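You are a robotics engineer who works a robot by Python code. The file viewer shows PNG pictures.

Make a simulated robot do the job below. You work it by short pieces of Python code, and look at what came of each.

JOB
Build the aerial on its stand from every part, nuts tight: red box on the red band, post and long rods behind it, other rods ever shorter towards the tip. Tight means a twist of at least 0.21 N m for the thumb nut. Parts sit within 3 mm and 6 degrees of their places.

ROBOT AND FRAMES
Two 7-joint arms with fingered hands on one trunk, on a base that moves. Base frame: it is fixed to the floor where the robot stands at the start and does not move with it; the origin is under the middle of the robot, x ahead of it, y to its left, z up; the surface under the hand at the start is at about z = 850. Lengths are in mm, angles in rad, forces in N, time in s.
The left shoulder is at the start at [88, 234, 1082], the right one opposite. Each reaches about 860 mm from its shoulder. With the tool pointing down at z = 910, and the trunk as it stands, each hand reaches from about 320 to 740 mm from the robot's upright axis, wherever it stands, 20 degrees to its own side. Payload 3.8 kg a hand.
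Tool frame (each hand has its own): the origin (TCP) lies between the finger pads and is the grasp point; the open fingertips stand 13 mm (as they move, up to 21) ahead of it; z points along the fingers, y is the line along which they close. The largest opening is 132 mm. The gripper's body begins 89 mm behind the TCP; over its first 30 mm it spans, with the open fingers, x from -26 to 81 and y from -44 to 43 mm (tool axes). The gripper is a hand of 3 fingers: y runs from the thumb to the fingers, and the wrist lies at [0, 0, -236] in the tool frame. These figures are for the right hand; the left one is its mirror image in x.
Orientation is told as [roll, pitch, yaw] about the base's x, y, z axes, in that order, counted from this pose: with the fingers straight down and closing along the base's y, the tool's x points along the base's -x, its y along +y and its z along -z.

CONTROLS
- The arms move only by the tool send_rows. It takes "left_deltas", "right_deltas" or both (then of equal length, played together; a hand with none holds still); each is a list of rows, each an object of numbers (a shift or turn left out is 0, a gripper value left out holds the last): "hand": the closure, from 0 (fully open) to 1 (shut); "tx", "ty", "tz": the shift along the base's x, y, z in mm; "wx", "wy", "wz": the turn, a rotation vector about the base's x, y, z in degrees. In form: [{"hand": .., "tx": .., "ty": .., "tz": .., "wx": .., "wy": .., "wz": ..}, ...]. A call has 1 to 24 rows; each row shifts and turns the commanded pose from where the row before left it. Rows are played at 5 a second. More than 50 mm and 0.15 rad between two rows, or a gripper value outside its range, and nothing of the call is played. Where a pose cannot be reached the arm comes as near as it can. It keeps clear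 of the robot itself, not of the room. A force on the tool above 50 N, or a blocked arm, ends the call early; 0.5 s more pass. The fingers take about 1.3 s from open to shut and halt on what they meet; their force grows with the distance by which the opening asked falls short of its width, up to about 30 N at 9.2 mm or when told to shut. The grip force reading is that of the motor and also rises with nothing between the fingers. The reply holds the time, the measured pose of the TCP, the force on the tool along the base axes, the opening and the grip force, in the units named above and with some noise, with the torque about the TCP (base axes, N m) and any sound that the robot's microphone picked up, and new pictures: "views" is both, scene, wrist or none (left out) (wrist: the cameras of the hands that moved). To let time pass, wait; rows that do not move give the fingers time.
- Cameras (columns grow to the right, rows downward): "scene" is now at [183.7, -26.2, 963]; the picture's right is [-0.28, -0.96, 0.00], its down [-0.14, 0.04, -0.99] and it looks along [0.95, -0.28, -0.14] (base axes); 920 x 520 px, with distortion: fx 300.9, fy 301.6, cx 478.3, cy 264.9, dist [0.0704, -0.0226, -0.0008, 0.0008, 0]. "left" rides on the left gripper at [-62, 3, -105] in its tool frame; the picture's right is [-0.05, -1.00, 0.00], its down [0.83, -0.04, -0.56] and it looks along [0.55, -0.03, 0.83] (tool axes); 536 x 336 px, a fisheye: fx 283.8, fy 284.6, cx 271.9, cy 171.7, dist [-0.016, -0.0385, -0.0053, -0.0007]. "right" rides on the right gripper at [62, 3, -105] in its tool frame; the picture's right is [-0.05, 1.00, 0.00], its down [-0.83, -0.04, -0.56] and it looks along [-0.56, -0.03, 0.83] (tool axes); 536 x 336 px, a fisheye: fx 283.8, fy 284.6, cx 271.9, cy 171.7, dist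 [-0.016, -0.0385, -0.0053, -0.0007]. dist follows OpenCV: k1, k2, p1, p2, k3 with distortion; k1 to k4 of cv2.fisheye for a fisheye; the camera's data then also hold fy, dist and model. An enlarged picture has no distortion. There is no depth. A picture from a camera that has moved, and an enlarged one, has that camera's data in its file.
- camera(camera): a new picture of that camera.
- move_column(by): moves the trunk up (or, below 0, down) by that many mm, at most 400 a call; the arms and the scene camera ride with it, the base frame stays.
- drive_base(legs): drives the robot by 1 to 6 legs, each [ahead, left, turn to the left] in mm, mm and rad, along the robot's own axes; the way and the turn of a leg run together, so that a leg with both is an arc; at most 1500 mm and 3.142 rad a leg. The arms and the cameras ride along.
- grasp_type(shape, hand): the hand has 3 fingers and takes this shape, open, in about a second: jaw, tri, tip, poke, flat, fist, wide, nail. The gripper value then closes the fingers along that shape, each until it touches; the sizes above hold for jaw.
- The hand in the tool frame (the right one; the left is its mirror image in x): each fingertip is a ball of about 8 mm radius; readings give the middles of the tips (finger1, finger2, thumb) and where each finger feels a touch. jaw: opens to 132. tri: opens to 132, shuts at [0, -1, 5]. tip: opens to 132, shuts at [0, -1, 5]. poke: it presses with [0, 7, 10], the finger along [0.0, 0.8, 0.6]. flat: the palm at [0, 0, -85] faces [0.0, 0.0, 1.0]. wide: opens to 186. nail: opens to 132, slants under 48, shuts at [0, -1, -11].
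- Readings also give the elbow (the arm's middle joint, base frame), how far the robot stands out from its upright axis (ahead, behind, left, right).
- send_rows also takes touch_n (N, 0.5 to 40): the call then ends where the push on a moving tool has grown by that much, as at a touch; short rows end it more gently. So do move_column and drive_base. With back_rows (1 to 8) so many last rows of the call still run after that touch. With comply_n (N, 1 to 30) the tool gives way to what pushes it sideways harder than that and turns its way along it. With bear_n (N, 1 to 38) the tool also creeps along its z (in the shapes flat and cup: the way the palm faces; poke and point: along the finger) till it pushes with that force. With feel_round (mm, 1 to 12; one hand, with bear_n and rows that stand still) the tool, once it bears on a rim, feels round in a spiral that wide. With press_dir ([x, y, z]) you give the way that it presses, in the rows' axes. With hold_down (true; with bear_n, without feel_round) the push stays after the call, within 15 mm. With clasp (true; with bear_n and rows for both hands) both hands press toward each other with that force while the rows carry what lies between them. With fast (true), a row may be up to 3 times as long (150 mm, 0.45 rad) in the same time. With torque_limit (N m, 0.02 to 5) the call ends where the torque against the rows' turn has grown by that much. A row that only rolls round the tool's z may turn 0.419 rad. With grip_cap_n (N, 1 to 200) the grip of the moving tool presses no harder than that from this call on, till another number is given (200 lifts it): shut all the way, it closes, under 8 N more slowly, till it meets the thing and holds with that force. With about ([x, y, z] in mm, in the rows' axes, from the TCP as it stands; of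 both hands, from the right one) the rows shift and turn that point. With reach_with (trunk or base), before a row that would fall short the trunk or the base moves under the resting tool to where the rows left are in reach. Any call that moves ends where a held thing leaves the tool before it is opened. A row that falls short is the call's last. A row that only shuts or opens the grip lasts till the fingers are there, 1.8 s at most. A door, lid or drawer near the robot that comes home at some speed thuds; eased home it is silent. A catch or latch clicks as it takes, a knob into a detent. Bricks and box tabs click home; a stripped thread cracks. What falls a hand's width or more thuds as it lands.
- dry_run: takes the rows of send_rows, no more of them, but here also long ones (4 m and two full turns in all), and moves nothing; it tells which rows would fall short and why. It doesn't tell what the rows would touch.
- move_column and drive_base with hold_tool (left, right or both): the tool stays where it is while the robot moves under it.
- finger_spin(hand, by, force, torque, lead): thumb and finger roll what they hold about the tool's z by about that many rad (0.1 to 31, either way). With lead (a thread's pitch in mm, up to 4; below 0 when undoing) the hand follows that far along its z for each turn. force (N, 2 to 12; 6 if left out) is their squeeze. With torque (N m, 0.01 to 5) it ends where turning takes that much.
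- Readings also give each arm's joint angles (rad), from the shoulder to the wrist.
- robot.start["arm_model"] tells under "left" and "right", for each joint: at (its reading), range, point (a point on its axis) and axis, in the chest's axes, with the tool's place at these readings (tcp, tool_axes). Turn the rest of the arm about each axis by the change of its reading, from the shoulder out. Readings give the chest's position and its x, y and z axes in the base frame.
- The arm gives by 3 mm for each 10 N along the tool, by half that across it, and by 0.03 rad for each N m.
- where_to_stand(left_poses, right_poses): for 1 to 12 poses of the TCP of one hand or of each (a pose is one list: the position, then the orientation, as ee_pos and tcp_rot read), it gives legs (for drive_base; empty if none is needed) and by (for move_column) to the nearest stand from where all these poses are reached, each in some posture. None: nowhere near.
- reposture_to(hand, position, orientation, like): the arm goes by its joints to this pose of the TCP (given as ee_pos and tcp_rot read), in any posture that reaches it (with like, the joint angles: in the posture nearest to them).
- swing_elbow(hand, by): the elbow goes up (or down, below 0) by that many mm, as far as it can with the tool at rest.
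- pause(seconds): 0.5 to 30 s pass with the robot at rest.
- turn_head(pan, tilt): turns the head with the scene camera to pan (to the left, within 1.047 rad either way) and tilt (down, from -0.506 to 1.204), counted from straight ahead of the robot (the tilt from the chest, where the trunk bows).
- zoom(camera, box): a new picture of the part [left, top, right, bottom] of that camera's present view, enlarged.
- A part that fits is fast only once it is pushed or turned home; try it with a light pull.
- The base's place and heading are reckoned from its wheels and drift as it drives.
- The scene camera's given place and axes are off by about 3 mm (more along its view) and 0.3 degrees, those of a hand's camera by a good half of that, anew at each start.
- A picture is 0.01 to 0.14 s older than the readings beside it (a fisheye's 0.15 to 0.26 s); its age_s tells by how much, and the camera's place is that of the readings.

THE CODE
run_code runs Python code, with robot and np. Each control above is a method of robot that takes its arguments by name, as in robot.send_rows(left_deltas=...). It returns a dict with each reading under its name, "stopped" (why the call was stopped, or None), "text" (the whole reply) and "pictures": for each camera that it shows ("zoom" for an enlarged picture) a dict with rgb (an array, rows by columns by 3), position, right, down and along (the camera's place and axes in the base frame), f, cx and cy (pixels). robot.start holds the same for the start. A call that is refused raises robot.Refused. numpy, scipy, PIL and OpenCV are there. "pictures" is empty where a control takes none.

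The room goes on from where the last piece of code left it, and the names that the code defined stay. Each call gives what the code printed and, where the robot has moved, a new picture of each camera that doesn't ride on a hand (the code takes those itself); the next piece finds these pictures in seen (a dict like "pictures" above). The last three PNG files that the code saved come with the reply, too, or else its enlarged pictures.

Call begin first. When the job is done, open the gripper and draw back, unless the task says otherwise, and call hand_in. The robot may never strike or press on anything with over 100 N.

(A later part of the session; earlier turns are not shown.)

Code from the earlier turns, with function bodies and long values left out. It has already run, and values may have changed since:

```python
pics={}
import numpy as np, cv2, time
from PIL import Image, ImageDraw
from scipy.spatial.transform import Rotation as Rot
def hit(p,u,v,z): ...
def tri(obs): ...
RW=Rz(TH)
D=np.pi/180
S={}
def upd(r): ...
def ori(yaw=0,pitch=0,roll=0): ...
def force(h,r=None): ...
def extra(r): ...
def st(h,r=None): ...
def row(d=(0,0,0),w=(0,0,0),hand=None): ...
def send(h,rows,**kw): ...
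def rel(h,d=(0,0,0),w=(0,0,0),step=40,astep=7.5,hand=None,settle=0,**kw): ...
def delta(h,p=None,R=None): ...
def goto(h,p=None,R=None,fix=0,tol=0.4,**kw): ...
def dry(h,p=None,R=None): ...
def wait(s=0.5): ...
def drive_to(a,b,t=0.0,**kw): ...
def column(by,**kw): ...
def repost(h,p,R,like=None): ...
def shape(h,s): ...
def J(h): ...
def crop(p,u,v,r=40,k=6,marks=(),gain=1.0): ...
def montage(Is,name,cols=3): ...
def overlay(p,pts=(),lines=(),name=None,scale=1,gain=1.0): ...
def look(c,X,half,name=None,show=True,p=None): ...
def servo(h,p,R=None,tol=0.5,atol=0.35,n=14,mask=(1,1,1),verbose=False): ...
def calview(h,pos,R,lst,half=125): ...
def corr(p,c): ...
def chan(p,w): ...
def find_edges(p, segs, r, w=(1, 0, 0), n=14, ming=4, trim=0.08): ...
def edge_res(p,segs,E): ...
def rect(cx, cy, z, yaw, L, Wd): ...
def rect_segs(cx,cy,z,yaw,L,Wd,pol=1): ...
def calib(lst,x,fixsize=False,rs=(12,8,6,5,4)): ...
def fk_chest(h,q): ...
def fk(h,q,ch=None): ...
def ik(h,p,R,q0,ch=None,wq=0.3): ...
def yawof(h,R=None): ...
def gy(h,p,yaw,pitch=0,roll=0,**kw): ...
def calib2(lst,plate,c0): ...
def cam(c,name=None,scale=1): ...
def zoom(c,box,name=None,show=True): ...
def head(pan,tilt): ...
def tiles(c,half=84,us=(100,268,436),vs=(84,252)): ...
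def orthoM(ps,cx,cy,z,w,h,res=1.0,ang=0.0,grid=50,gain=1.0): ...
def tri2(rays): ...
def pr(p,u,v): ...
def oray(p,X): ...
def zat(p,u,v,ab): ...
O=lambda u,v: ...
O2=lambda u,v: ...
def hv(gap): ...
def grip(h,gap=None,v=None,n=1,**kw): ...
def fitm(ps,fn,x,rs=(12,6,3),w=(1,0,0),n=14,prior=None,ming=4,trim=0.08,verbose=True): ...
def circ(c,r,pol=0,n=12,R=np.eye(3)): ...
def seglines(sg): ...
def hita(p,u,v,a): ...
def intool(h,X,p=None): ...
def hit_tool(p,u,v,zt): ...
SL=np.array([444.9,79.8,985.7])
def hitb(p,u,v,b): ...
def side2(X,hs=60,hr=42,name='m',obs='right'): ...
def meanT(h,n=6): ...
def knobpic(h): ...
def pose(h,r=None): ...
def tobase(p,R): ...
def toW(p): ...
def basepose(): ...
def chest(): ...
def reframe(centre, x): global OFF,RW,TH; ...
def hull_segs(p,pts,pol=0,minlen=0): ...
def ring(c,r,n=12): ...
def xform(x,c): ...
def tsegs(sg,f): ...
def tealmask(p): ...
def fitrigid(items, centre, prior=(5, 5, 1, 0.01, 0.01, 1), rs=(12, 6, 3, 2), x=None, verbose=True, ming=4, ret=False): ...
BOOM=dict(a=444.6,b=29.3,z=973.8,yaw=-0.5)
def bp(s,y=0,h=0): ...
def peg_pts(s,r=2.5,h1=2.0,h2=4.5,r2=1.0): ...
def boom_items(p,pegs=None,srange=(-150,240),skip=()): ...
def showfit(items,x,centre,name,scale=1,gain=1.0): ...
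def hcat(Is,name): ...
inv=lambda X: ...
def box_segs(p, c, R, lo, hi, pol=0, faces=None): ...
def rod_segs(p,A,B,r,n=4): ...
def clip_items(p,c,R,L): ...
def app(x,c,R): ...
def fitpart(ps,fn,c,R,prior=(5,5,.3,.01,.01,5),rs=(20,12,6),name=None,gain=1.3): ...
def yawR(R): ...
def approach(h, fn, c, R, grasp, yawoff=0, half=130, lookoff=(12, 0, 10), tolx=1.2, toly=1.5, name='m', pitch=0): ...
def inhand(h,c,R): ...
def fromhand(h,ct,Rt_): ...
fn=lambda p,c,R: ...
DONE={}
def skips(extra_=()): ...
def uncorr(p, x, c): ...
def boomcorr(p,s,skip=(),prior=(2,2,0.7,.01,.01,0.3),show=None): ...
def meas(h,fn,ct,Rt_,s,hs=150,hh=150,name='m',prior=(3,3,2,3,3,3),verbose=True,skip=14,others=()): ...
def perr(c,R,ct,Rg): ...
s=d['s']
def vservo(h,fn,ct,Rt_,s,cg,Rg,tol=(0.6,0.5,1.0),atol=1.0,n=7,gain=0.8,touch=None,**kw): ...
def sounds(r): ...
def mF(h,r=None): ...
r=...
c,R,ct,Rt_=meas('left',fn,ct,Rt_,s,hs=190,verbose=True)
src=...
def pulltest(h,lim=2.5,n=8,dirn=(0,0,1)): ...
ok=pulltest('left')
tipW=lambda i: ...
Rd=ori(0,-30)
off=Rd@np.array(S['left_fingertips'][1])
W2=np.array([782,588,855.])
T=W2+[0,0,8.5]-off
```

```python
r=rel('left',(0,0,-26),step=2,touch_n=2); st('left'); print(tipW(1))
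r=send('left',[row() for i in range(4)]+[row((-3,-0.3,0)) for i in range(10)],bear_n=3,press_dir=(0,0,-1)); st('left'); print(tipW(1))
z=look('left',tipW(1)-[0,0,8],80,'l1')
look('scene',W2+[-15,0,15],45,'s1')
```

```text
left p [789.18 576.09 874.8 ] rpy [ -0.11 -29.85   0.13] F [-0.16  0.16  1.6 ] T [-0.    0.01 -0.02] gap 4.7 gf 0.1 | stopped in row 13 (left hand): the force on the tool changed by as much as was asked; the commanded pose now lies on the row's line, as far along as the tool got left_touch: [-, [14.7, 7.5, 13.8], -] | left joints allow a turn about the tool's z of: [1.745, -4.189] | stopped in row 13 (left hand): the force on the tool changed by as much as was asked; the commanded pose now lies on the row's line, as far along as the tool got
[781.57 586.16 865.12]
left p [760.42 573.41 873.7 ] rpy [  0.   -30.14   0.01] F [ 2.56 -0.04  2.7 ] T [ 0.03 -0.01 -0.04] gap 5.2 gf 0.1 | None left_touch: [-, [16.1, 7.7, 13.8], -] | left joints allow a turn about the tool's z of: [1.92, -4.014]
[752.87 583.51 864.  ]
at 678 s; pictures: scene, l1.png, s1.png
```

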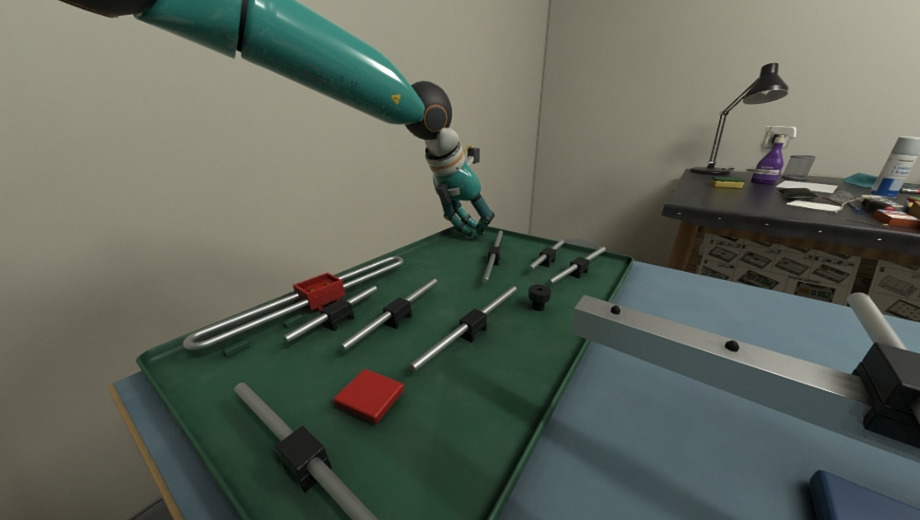

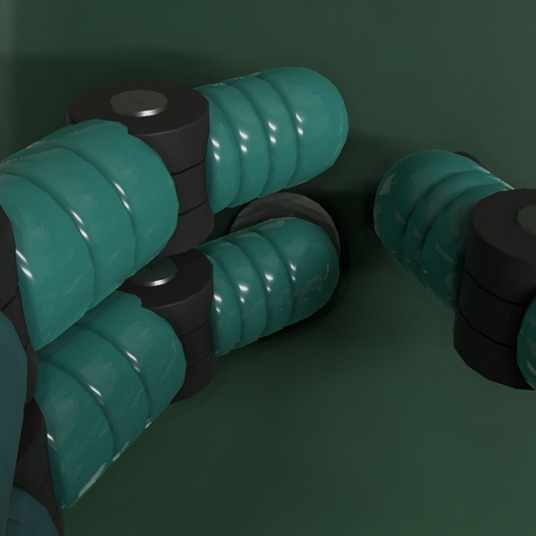

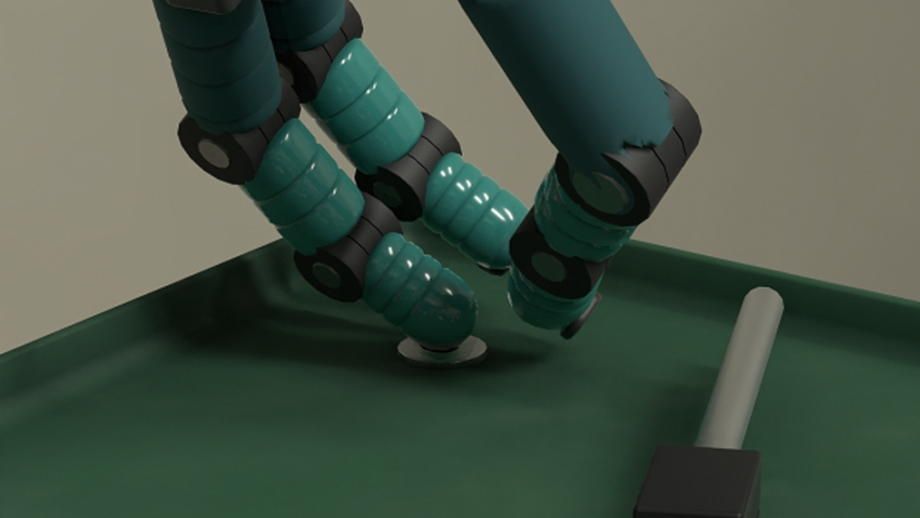

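```python
r=send('left',[row((-3.5,-0.55,0)) for i in range(23)],bear_n=3,press_dir=(0,0,-1)); st('left'); W2=tipW(1); W2[2]=855; print(W2)
rel('left',(0,0,60),step=10)
shape('left','nail'); grip('left',28)
gy('left',W2+[0,0,80],90); gy('left',W2+[0,0,25],90,step=20); wait(0.7); st('left')
z=look('left',W2,75,'l1')
x=fitm([z],lambda x,p:circ([x[0],x[1],855],x[2])+circ([x[0],x[1],855],x[3]),[W2[0],W2[1],9,3.5],rs=(30,20,8,3),n=3,w=(1,0,0),prior=[10,10,.3,.3])
overlay(z,lines=seglines(circ([x[0],x[1],855],x[2])),name='l1')
```

```text
left p [679.77 561.75 875.  ] rpy [  0.11 -30.14  -0.1 ] F [ 2.38 -0.43  4.1 ] T [ 0.02  0.01 -0.05] gap 5.2 gf 0.1 | None left_touch: [-, [14.9, 9.5, 13.7], -] | left joints allow a turn about the tool's z of: [2.443, -3.84]
[672.23 571.87 855.  ]
left p [674.38 572.46 878.7 ] rpy [-0.34  0.   89.91] F [ 0.7  -0.18 -1.  ] T [-0.02 -0.04 -0.04] gap 29.4 gf 0.1 | None left_mean force: [0.15, 0.17, -0.13] | right_mean force: [0.21, 0.11, -0.15]
fit [673.95 571.45   8.83   3.56] res 0.30 n 76
at 693 s; pictures: scene, l1.png
```

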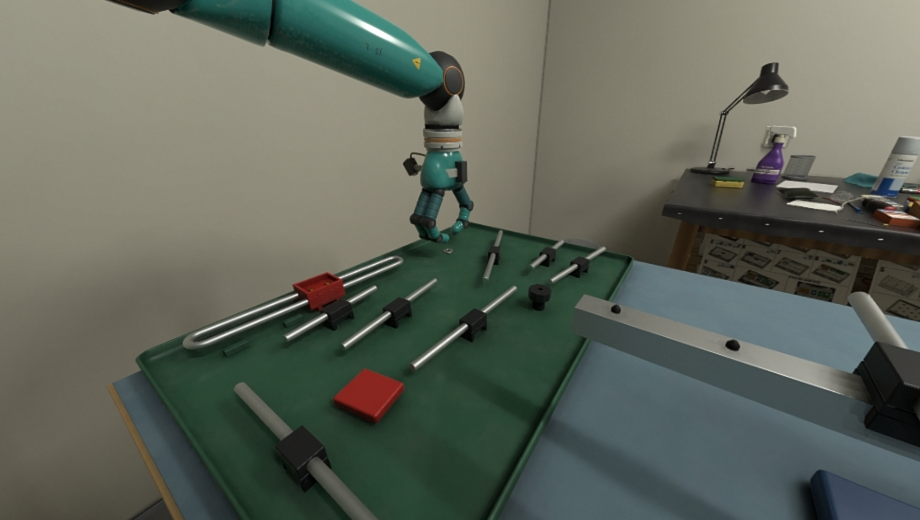

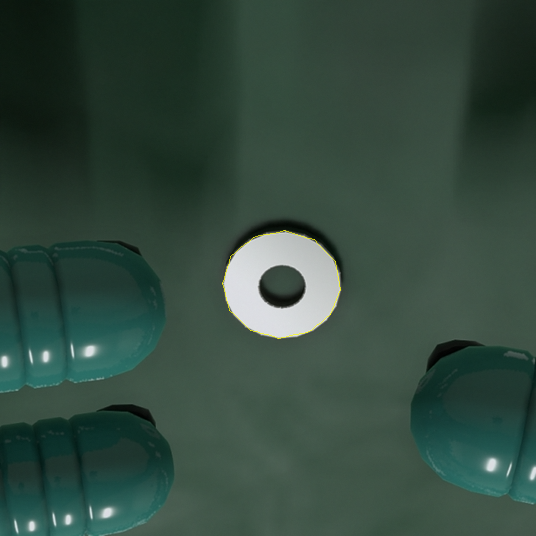

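```python
W2[:2]=x[:2]; T=np.array([W2[0],W2[1],859])
goto('left',T,ori(90),step=6,touch_n=3); servo('left',T,ori(90),tol=0.7,verbose=True)
r=send('left',[row() for i in range(10)],bear_n=3); st('left')
z=look('left',W2,75); x=fitm([z],lambda x,p:circ([x[0],x[1],855],x[2])+circ([x[0],x[1],855],x[3]),[W2[0],W2[1],9,3.5],rs=(30,20,8,3),n=3,w=(1,0,0),prior=[10,10,.3,.3])
e=x[:2]-pose('left')[0][:2]; print(e)
if np.linalg.norm(e)<2.5:
    r=send('left',[row(hand=1)]+[row() for i in range(8)],bear_n=3,grip_cap_n=5); st('left')
    r=rel('left',(0,0,24),step=8); wait(0.5); st('left')
z=look('left',pose('left')[0],75,'l1')
```

```text
servo 4 [-0.57  0.   -0.3 ] [-0.    0.23 -0.03]
left p [672.53 571.38 850.5 ] rpy [-0.23  0.   89.91] F [-0.33 -0.86  2.5 ] T [0.01 0.03 0.  ] gap 28.8 gf 0.1 | None left_mean force: [-0.11, 0.09, 1.11] | left_touch: [[-12.1, 17.6, -3.0], [11.8, 16.9, -2.8], [0.5, -22.7, -3.2]] | right_mean force: [-0.04, 0.09, -0.11] | left joints allow a turn about the tool's z of: [3.142, -2.793]
fit [673.07 570.65   8.83   3.57] res 0.37 n 76
[ 0.54 -0.73]
left p [672.47 571.25 850.3 ] rpy [-0.23  0.   89.91] F [ 0.85 -0.01  3.9 ] T [0.03 0.   0.  ] gap 6.7 gf 4.8 | None left_mean force: [0.17, 0.2, 3.07] | left_touch: [[-8.6, 5.8, -4.0], [7.2, 3.8, -3.7], [-1.7, -10.1, -4.8]] | right_mean force: [0.13, 0.0, -0.05] | left joints allow a turn about the tool's z of: [3.142, -2.793]
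left p [673.81 570.77 875.7 ] rpy [-0.23  0.   89.91] F [ 0.09  0.35 -0.4 ] T [ 0.03 -0.01  0.01] gap 6.1 gf 4.8 | None left_mean force: [0.01, -0.45, 0.08] | left_touch: [[-7.1, 4.2, -2.8], [7.1, 4.3, -3.6], [-2.8, -9.2, -3.7]] | right_mean force: [0.09, -0.21, -0.01]
at 702 s; pictures: scene, l1.png
```

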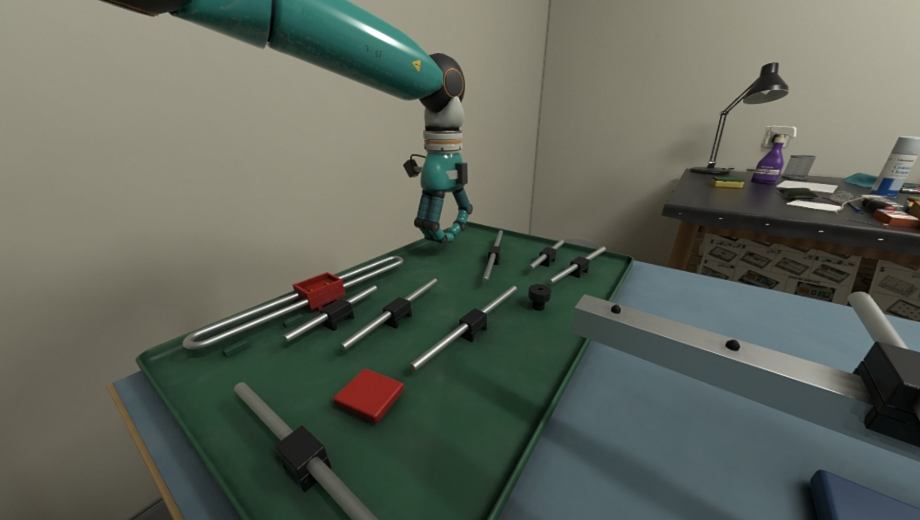

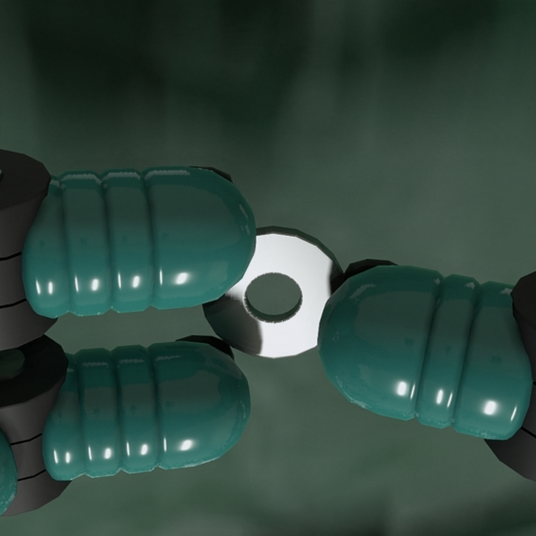

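```python
z=pics['l1']; w_t=hit_tool(z,273,297,-4.5); print(w_t)
gy('left',[660,560,1040],90,step=25)
T=SL+[0,0,6]-ori(90)@np.array([w_t[0],w_t[1],0])
gy('left',T+[0,-14,40],90,step=30); head(-0.5,0.4); goto('left',T+[0,-14,6],ori(90),step=8); wait(0.7); st('left')
p=look('left',SL,130); sh=[]; q,x,sd,ni,n=boomcorr(p,50,show=sh); print(x,sd,ni,n); showfit(*sh[0],'m')
z=look('left',SL,45,'l1'); zq=uncorr(z,x,bp(50))
```

```text
[ 0.56 -0.68 -4.5 ]
left p [443.93  62.85 999.6 ] rpy [-0.23 -0.34 89.97] F [-0.3  -0.64  0.3 ] T [ 0.04 -0.01  0.02] gap 5.9 gf 5.3 | None left_mean force: [-0.26, -0.14, 0.15] | left_touch: [[-7.7, 4.1, -3.8], [6.1, 3.2, -4.3], [-0.9, -9.0, -3.3]] | right_mean force: [0.15, -0.09, 0.31]
[ 0.88  1.44 -0.36 -0.    0.    0.06] [0.05 0.11 0.27 0.01 0.01 0.06] 53 62
at 712 s; pictures: scene, m.png, l1.png
```

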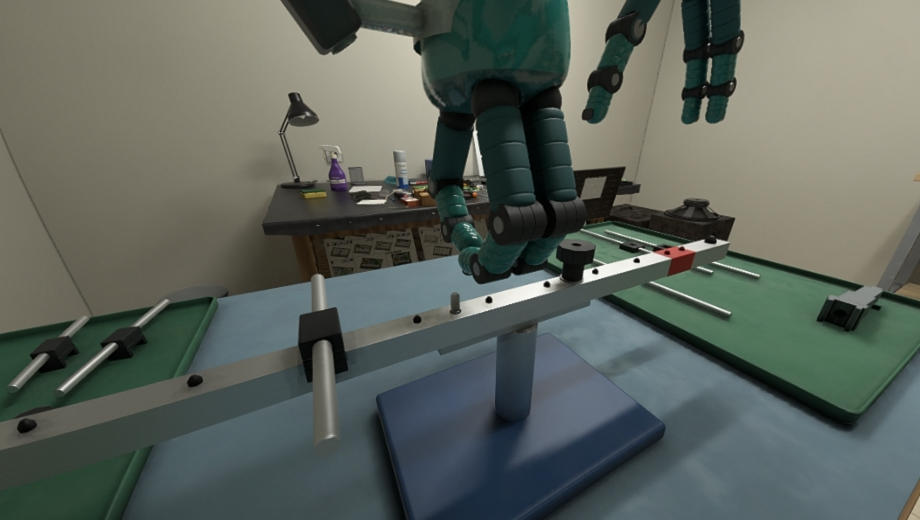

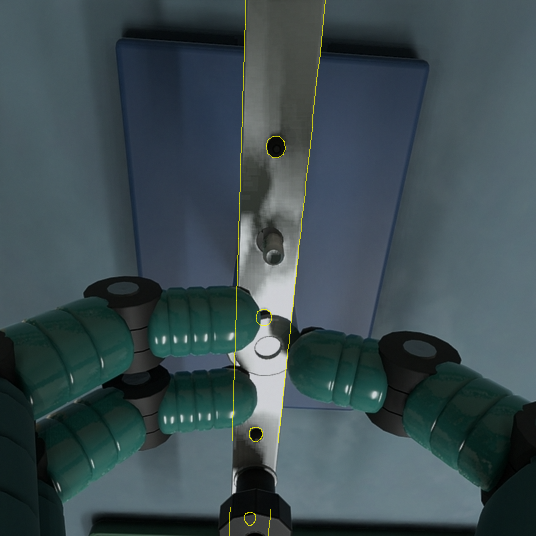

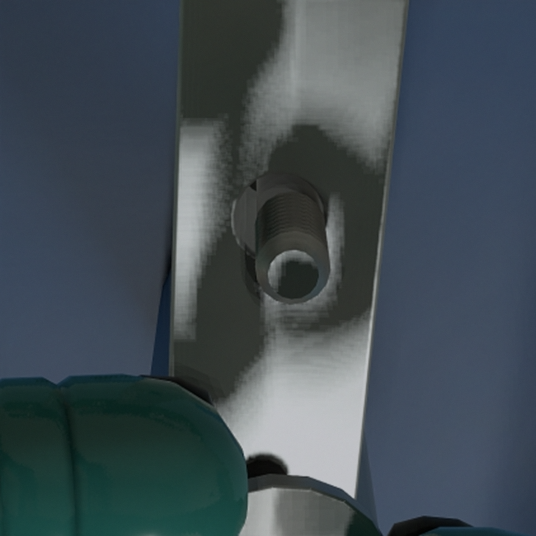

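```python
SLt=hit(zq,293,274,986.1); print(SLt,bp(50))
src=r'''
def pservo(h,pt,goal,s,tol=(0.45,0.45,1.0),n=10,half=130,skip=(),touch=None,pegs=None,lookat=None):
    for i in range(n):
        p=look(h,goal if lookat is None else lookat,half); sh=[]; q,x,sd,ni,nn=boomcorr(p,s,skip,show=sh)
        P,Rt=pose(h); X=P-x[:3]+Rt@np.array(pt); e=np.array(goal)-X; print('   e',e,'x',x[:3],sd[:3],ni,nn,'F',force(h))
        if np.all(abs(e)<np.array(tol)) or i==n-1: break
        if np.linalg.norm(e)>25: print('too far'); break
        k={} if touch is None else dict(touch_n=touch)
        rel(h,e*(0.85 if i<2 else 0.6),step=3,settle=2,**k); wait(0.5)
    showfit(*sh[0],'m'); return e
'''
open('/workdir/lib21.py','w').write(src); exec(src)
e=pservo('left',w_t,SLt+[0,0,5.5],50,skip=[(38,62),(-90,-60)])
z=look('left',SLt,60,'l1'); s_=look('scene',SLt,60,'s1')
```

```text
[445.99  79.12 986.1 ] [444.97  79.8  974.2 ]
   e [  2.24  18.32 -12.74] x [ 0.85  1.46 -0.24] [0.05 0.12 0.28] 46 52 F [-0.3  -0.64  0.3 ]
   e [-1.37  1.72 -1.85] x [-0.06  0.58  0.25] [0.05 0.17 0.38] 50 55 F [-0.22  0.03 -0.2 ]
   e [-0.13  0.38  0.05] x [-0.1   1.65 -0.65] [0.05 0.17 0.27] 51 63 F [-0.67  0.08  0.1 ]
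at 716 s; pictures: scene, m.png, l1.png, s1.png
```

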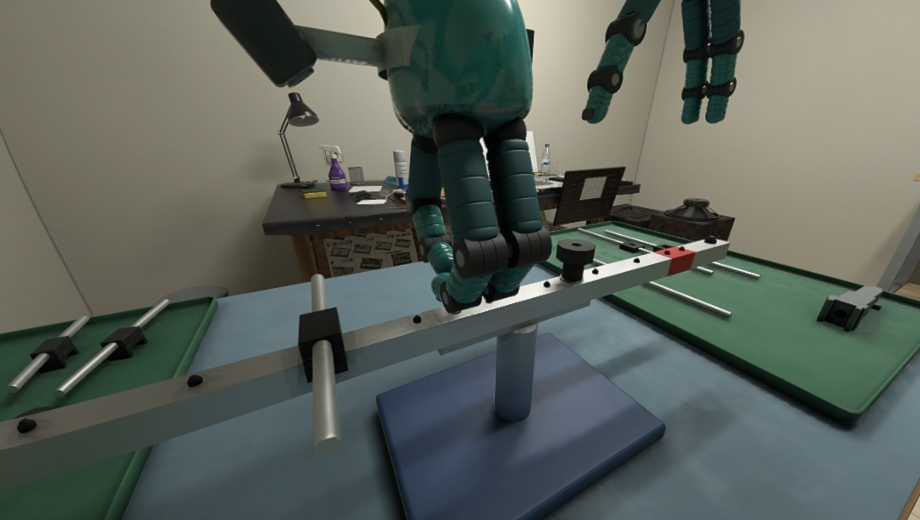

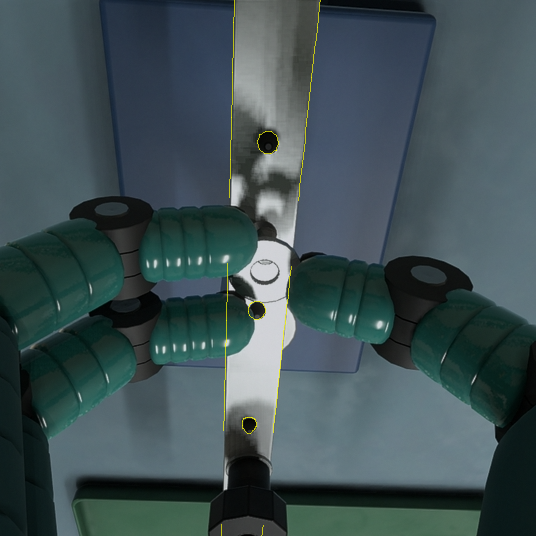

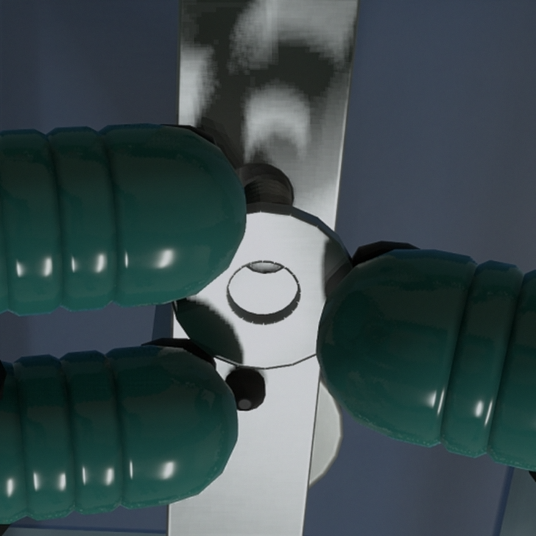

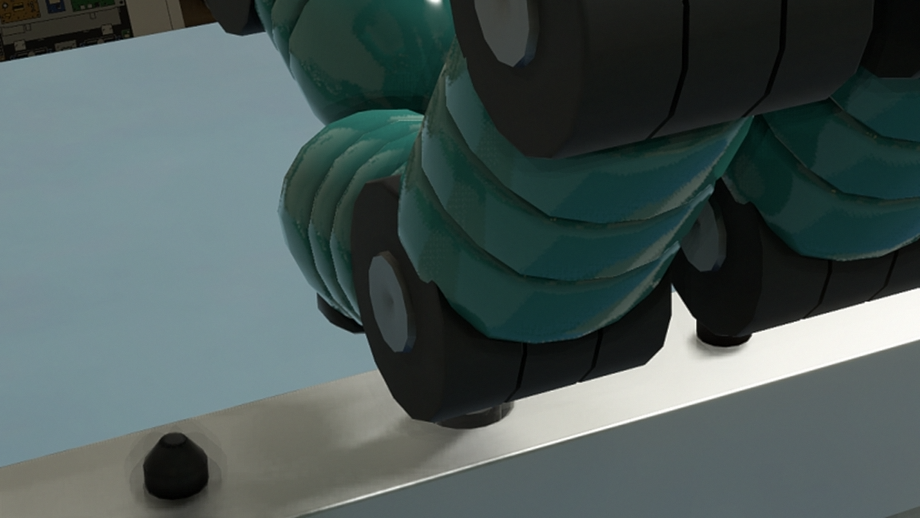

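```python
e=pservo('left',w_t,SLt+[0,0,2.6],50,skip=[(38,62),(-90,-60)],touch=2,tol=(0.6,0.6,0.7),n=5)
z0=look('left',SLt,60)
rel('left',(0,0,-4),step=1,settle=2,touch_n=2.5); st('left')
z=look('left',SLt,60); hcat([Image.fromarray(z0['rgb']),Image.fromarray(z['rgb'])],'m')
```

```text
e [-0.13  0.4  -2.9 ] x [-0.11  1.66 -0.7 ] [0.06 0.18 0.28] 45 58 F [-0.67  0.08  0.1 ]
   e [ 0.23  0.63 -0.84] x [ 0.39  1.21 -0.05] [0.05 0.16 0.27] 46 57 F [ 0.59  0.74 -0.6 ]
   e [-1.32 -0.53 -0.1 ] x [-1.16  0.36 -0.  ] [0.05 0.17 0.33] 48 54 F [-0.73 -0.05  0.2 ]
   e [ 0.86 -0.47 -1.17] x [ 0.41  0.63 -0.27] [0.05 0.17 0.31] 53 57 F [-0.19  0.25  0.  ]
   e [ 0.71 -0.5  -1.1 ] x [ 0.36  0.63 -0.3 ] [0.05 0.17 0.31] 51 56 F [-0.08  0.82  0.1 ]
left p [444.85  80.9  979.7 ] rpy [-0.23 -0.34 89.97] F [-0.61  0.21 -0.1 ] T [-0.03  0.01  0.  ] gap 5.1 gf 5.2 | None left_mean force: [-0.31, -0.12, -0.38] | left_touch: [[-7.2, 5.3, -3.9], [6.9, 3.9, -2.9], [0.2, -8.7, -3.3]] | right_mean force: [0.13, -0.14, 0.09] | left joints allow a turn about the tool's z of: [4.538, -1.396]
at 722 s; pictures: scene, m.png
```

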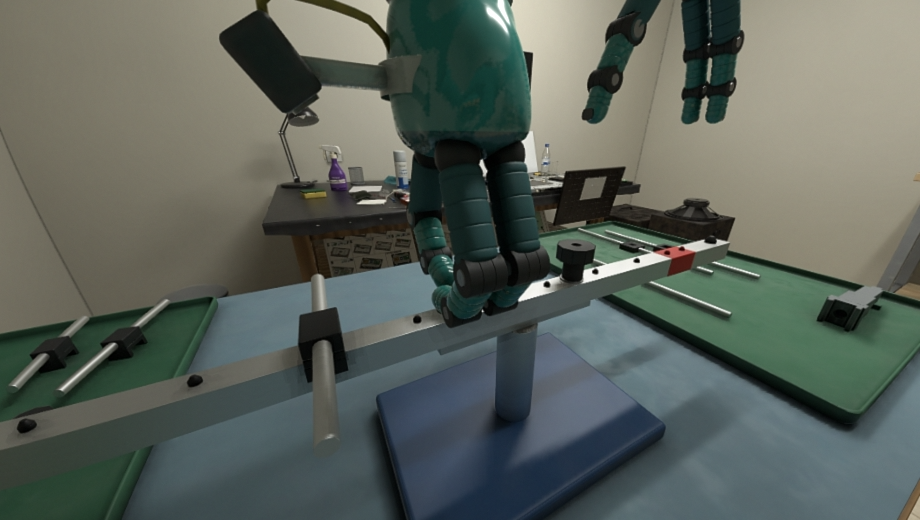

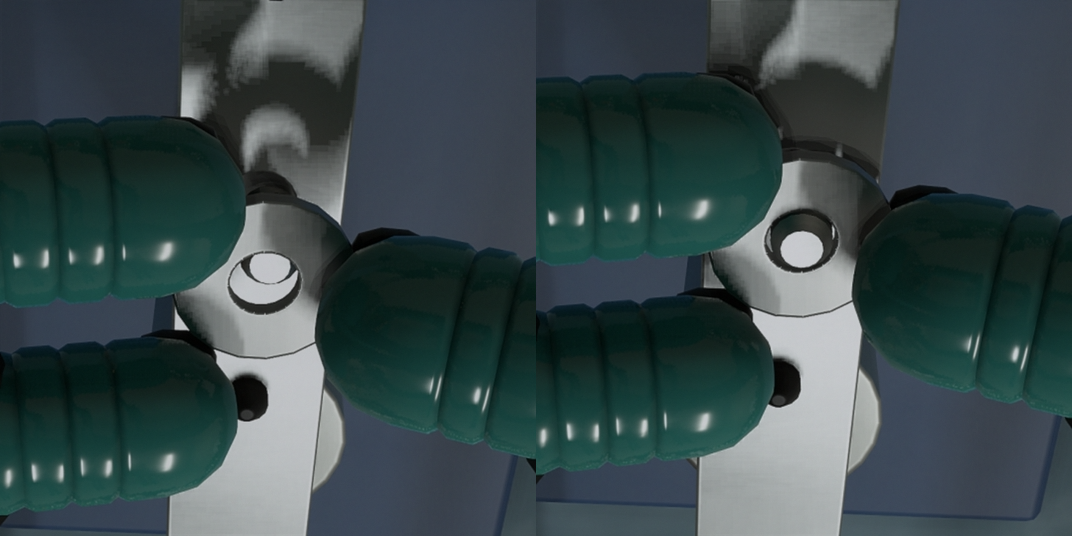

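```python
rel('left',(0,0,-4.5),step=1,settle=2,touch_n=2.5); st('left')
grip('left',24,n=3); rel('left',(0,0,55),step=8); wait(0.5)
s_=look('scene',SLt-[0,0,5],70,'s1')
gy('left',[560,340,1040],90)
shape('left','tip'); grip('left',44,grip_cap_n=200)
N2=np.array([596,357.5,880.5])
gy('left',N2+[1,0,100],90); gy('left',N2+[1,0,25],90,step=20); wait(0.7); st('left')
z=look('left',N2,110,'l1')
fnut=lambda z,N:fitm([z],lambda x,p:circ([x[0],x[1],880.5],x[2],pol=-1),[N[0],N[1],3.95],rs=(20,8,3),n=3,w=(.4,.3,.3),prior=[10,10,.2])
x=fnut(z,N2)
overlay(z,lines=seglines(circ([x[0],x[1],880.5],x[2])+circ([x[0],x[1],880.5],13.6)),name='l1')
```

```text
left p [444.17  81.62 975.  ] rpy [-0.23 -0.34 89.97] F [0.  0.  0.1] T [-0.01 -0.01  0.  ] gap 5.1 gf 3.4 | None left_mean force: [-0.11, -0.25, -0.21] | left_touch: [[-6.7, 5.2, -3.1], [6.7, 3.7, -3.4], [1.0, -9.3, -4.6]] | right_mean force: [0.25, 0.41, 0.0] | left joints allow a turn about the tool's z of: [4.712, -1.396]
left p [597.65 358.23 905.4 ] rpy [-0.17  0.   89.97] F [-0.48  0.15  0.  ] T [ 0.02  0.02 -0.01] gap 44.9 gf 0.0 | None left_mean force: [-0.4, 0.22, -0.22] | right_mean force: [0.17, -0.25, -0.09]
fit [596.51 358.74   3.9 ] res 0.42 n 39
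at 736 s; pictures: scene, s1.png, l1.png
```

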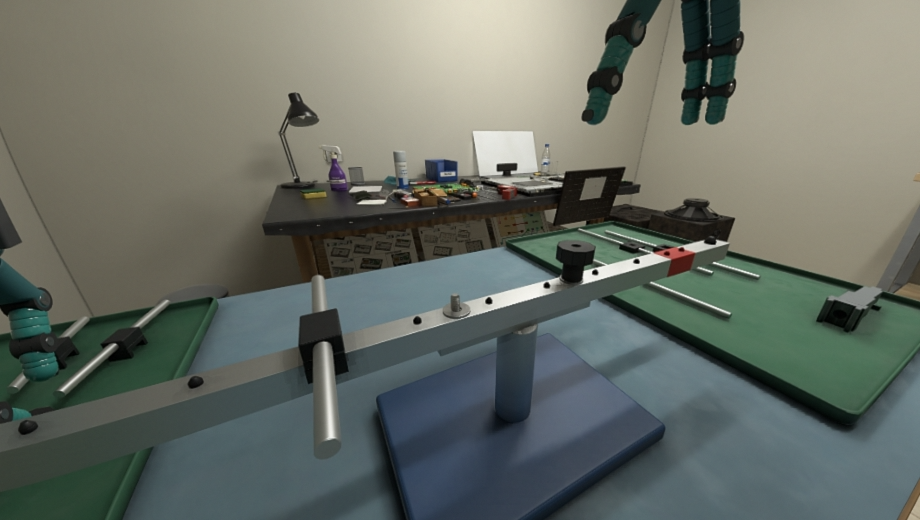

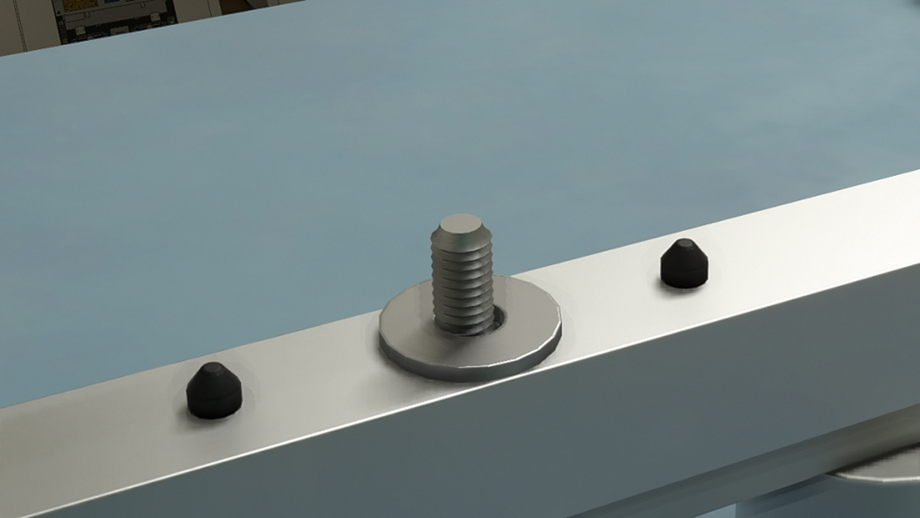

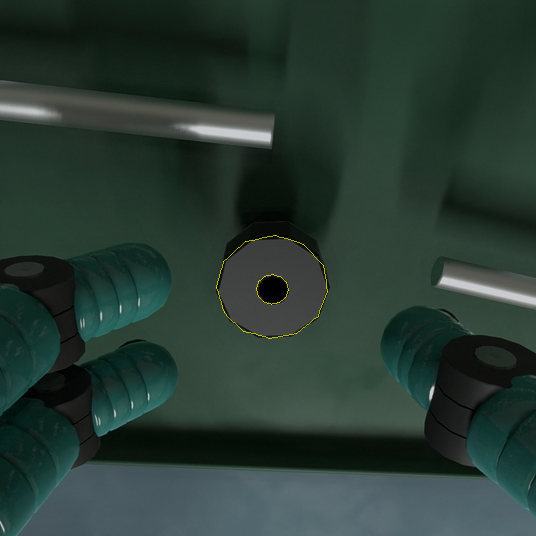

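```python
N2[:2]=x[:2]; grip('left',40); Rn=ori(62)
T=np.array([N2[0],N2[1],880.3])
goto('left',T+[0,0,12],Rn,step=6); servo('left',T+[0,0,12],Rn,tol=0.8,n=5)
goto('left',T,None,step=4,touch_n=3)
for i in range(5):
    wait(0.5); z=look('left',N2,80); x=fnut(z,N2); e=np.array([x[0],x[1],880.3])-pose('left')[0]; print(e)
    if np.linalg.norm(e)<1.2: break
    rel('left',0.7*e,settle=1)
grip('left',v=1,n=4,grip_cap_n=12); st('left'); print(S['left_fingertips'])
z0=look('left',pose('left')[0],75)
rel('left',(0,0,40),step=8); wait(0.5); st('left')
z=look('left',pose('left')[0],75,'l1')
```

```text
fit [597.37 358.04   4.02] res 0.26 n 36
[-0.28 -0.19  1.1 ]
left p [597.65 358.23 879.3 ] rpy [ 0.11 -0.17 61.72] F [ 0.42 -0.59 -0.1 ] T [ 0.01 -0.01  0.01] gap 18.8 gf 12.0 | None left_mean force: [-0.15, -0.05, 0.2] | left_touch: [[-7.9, 13.6, 4.8], [9.0, 9.3, 4.1], [0.7, -11.0, 2.7]] | right_mean force: [0.11, -0.12, -0.02] | left joints allow a turn about the tool's z of: [3.491, -2.443]
[[-12.0, 17.3, 5.2], [11.4, 12.0, 3.6], [-0.4, -17.5, 2.9]]
left p [598.89 359.52 920.3 ] rpy [-0.06  0.17 61.89] F [-0.61  0.21  0.2 ] T [-0.   -0.02 -0.01] gap 17.8 gf 8.3 | None left_mean force: [-0.35, -0.12, -0.54] | left_touch: [[-7.5, 12.0, 4.7], [9.3, 10.3, 5.4], [1.0, -10.1, 4.0]] | right_mean force: [-0.31, -0.16, 0.11]
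at 746 s; pictures: scene, l1.png
```

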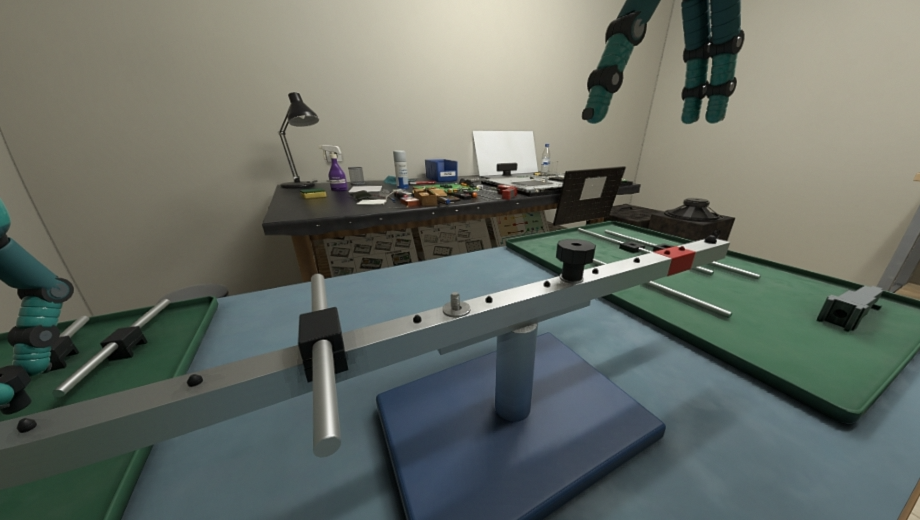

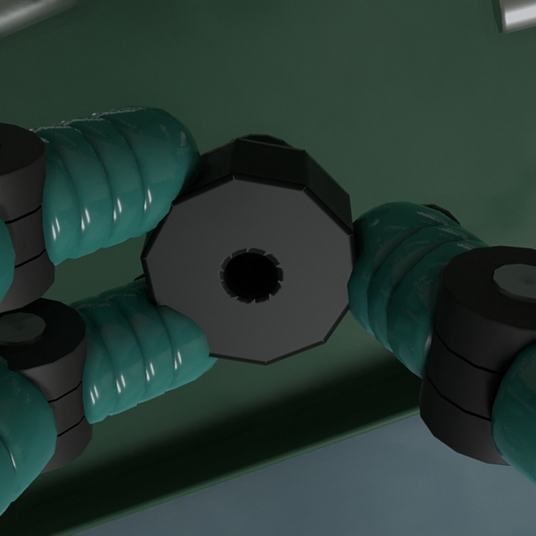

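```python
z=pics['l1']; n_t=hit_tool(z,252,276,-0.5); print(n_t)
gy('left',[598,358,1060],62,step=25)
Rn=ori(-30); T=SLt+[0,0,32]-Rn@np.array([n_t[0],n_t[1],0])
gy('left',T+[0,0,40],-30,step=30); goto('left',T,Rn,step=8); servo('left',T,Rn,tol=0.8,n=5)
gy('right',[460,-200,1080],90,-40); gy('right',[445,-70,1045],90,-40,step=25); wait(1); st('right'); st('left')
s_,z=side2(SLt+[0,0,12],hs=80)
```

```text
[ 0.06  1.99 -0.5 ]
right p [ 444.59  -69.88 1043.  ] rpy [ -0.29 -39.94  90.48] F [ 0.19  0.07 -0.6 ] T [0.   0.02 0.  ] gap 131.7 gf 0.1 | None left_mean force: [-0.11, -0.08, -0.42] | left_touch: [[-8.6, 12.5, 4.9], [8.2, 11.1, 5.6], [0.8, -10.9, 3.0]] | right_mean force: [0.13, 0.14, -0.16]
left p [ 445.22   78.06 1018.6 ] rpy [ -0.17  -0.11 -29.67] F [0.41 0.04 0.1 ] T [-0.04 -0.03  0.01] gap 17.4 gf 8.4 | None left_mean force: [-0.11, -0.08, -0.42] | left_touch: [[-8.6, 12.5, 4.9], [8.2, 11.1, 5.6], [0.8, -10.9, 3.0]] | right_mean force: [0.13, 0.14, -0.16]
at 761 s; pictures: scene, m.png
```

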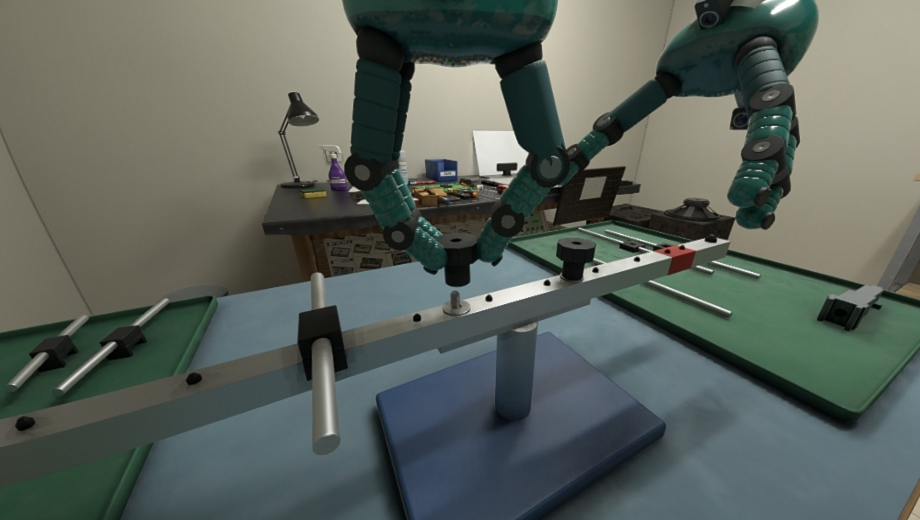

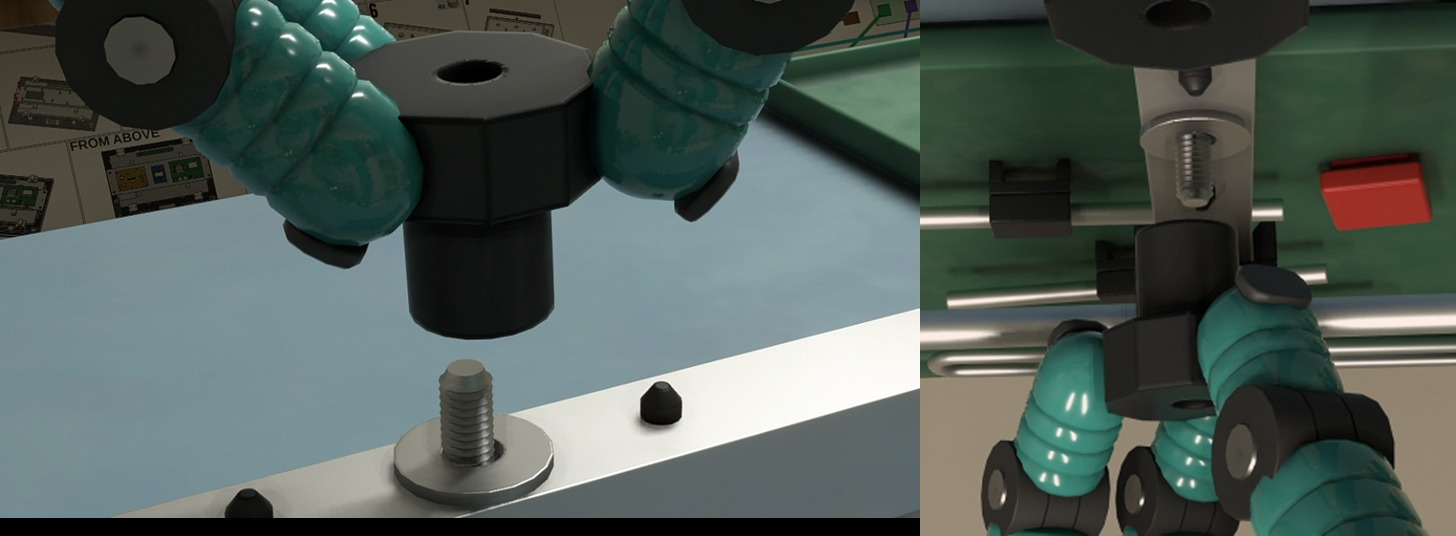

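```python
B,e1=tri([(s_,481.5,313),(z,266,236)]); Tp,e2=tri([(s_,471,71),(z,274,404)]); Sd,e3=tri([(s_,465,367),(z,275,203)])
print(B,Tp,Sd,e1,e2,e3); ax=(Tp-B)/np.linalg.norm(Tp-B); w=np.cross(ax,[0,0,1])/D; print(w,Sd-B)
P,Rt=pose('left'); Rw=Rot.from_rotvec(w*D).as_matrix(); v=B-Sd+SLt-P
dP=(Sd-B)+[0,0,2.5]+(v-Rw@v); print(dP)
rel('left',dP,w,step=1.5,astep=1,settle=2); wait(0.5); st('left')
s_,z=side2(SLt+[0,0,12],hs=80)
```

```text
[445.55  77.24 992.3 ] [ 445.45   77.44 1019.72] [444.25  79.73 986.39] [0.94 0.94] [0.57 0.57] [0.45 0.45]
[ 0.4  0.2 -0. ] [-1.3   2.49 -5.9 ]
[-1.2   2.3  -3.39]
left p [ 444.79   78.97 1015.  ] rpy [  0.29   0.34 -29.84] F [-0.07  0.5  -0.3 ] T [-0.02 -0.02 -0.02] gap 17.4 gf 8.8 | None left_mean force: [0.0, 0.12, -0.23] | left_touch: [[-8.4, 11.3, 5.6], [8.3, 10.3, 5.3], [0.7, -11.3, 3.5]] | right_mean force: [0.37, -0.08, -0.2]
at 762 s; pictures: scene, m.png
```

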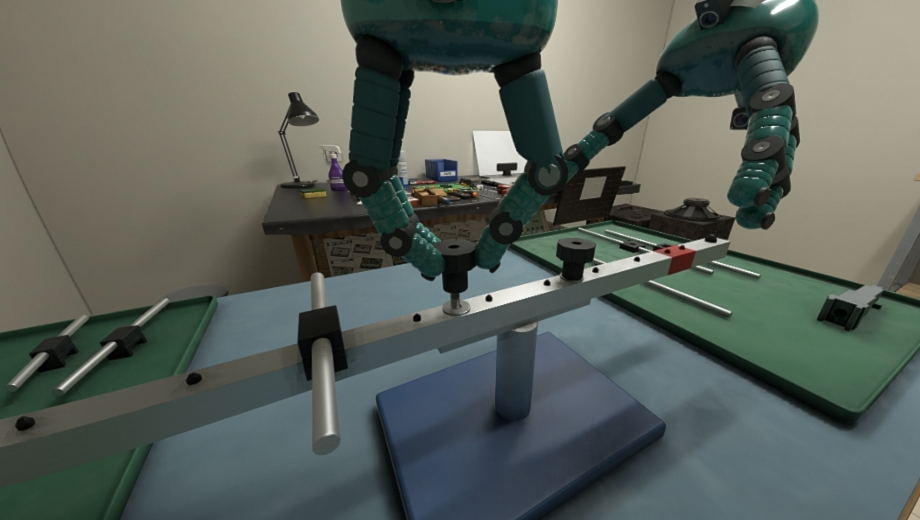

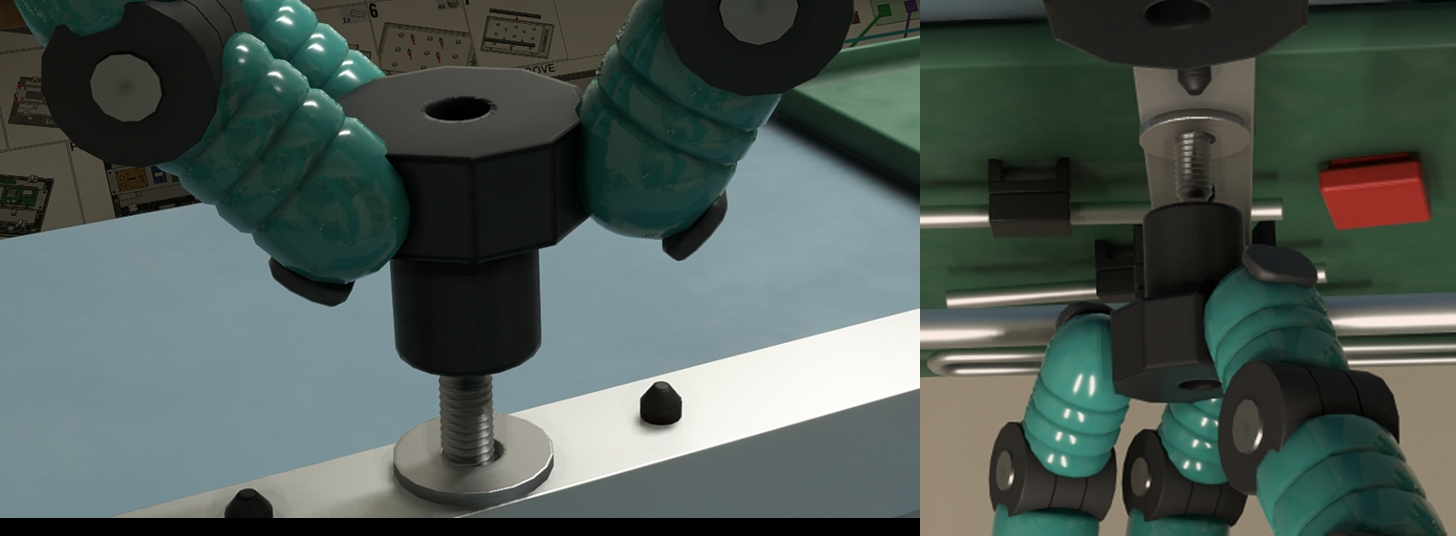

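```python
rel('left',(0,0.1,-1),step=1,settle=1)
r=send('left',[row() for i in range(14)],bear_n=3); st('left')
s_,z=side2(SLt+[0,0,12],hs=80,name='m0')
if pose('left')[0][2]<1007:
    r=upd(robot.finger_spin(hand='left',by=6.3,lead=1.0,torque=0.1)); st('left')
    s_,z=side2(SLt+[0,0,12],hs=80)
```

```text
left p [ 444.97   79.35 1004.4 ] rpy [  0.46   0.17 -29.67] F [ 0.48 -0.47  3.2 ] T [0.01 0.   0.01] gap 16.9 gf 12.0 | None left_mean force: [0.31, 0.36, 1.17] | left_touch: [[-7.7, 11.9, 5.6], [9.4, 11.3, 4.6], [0.8, -11.4, 3.6]] | right_mean force: [0.04, -0.09, 0.01] | left joints allow a turn about the tool's z of: [2.443, -3.491]
left p [ 446.21   79.16 1002.7 ] rpy [  0.29   0.46 -30.75] F [-0.15  1.01  0.5 ] T [-0.03 -0.03 -0.02] gap 25.3 gf 0.0 | None left_mean force: [-0.08, 0.12, -0.09] | right_mean force: [0.09, -0.02, 0.0] | fingers rolled: 6.301 | strokes: 4
at 793 s; pictures: scene, m0.png, m.png
```

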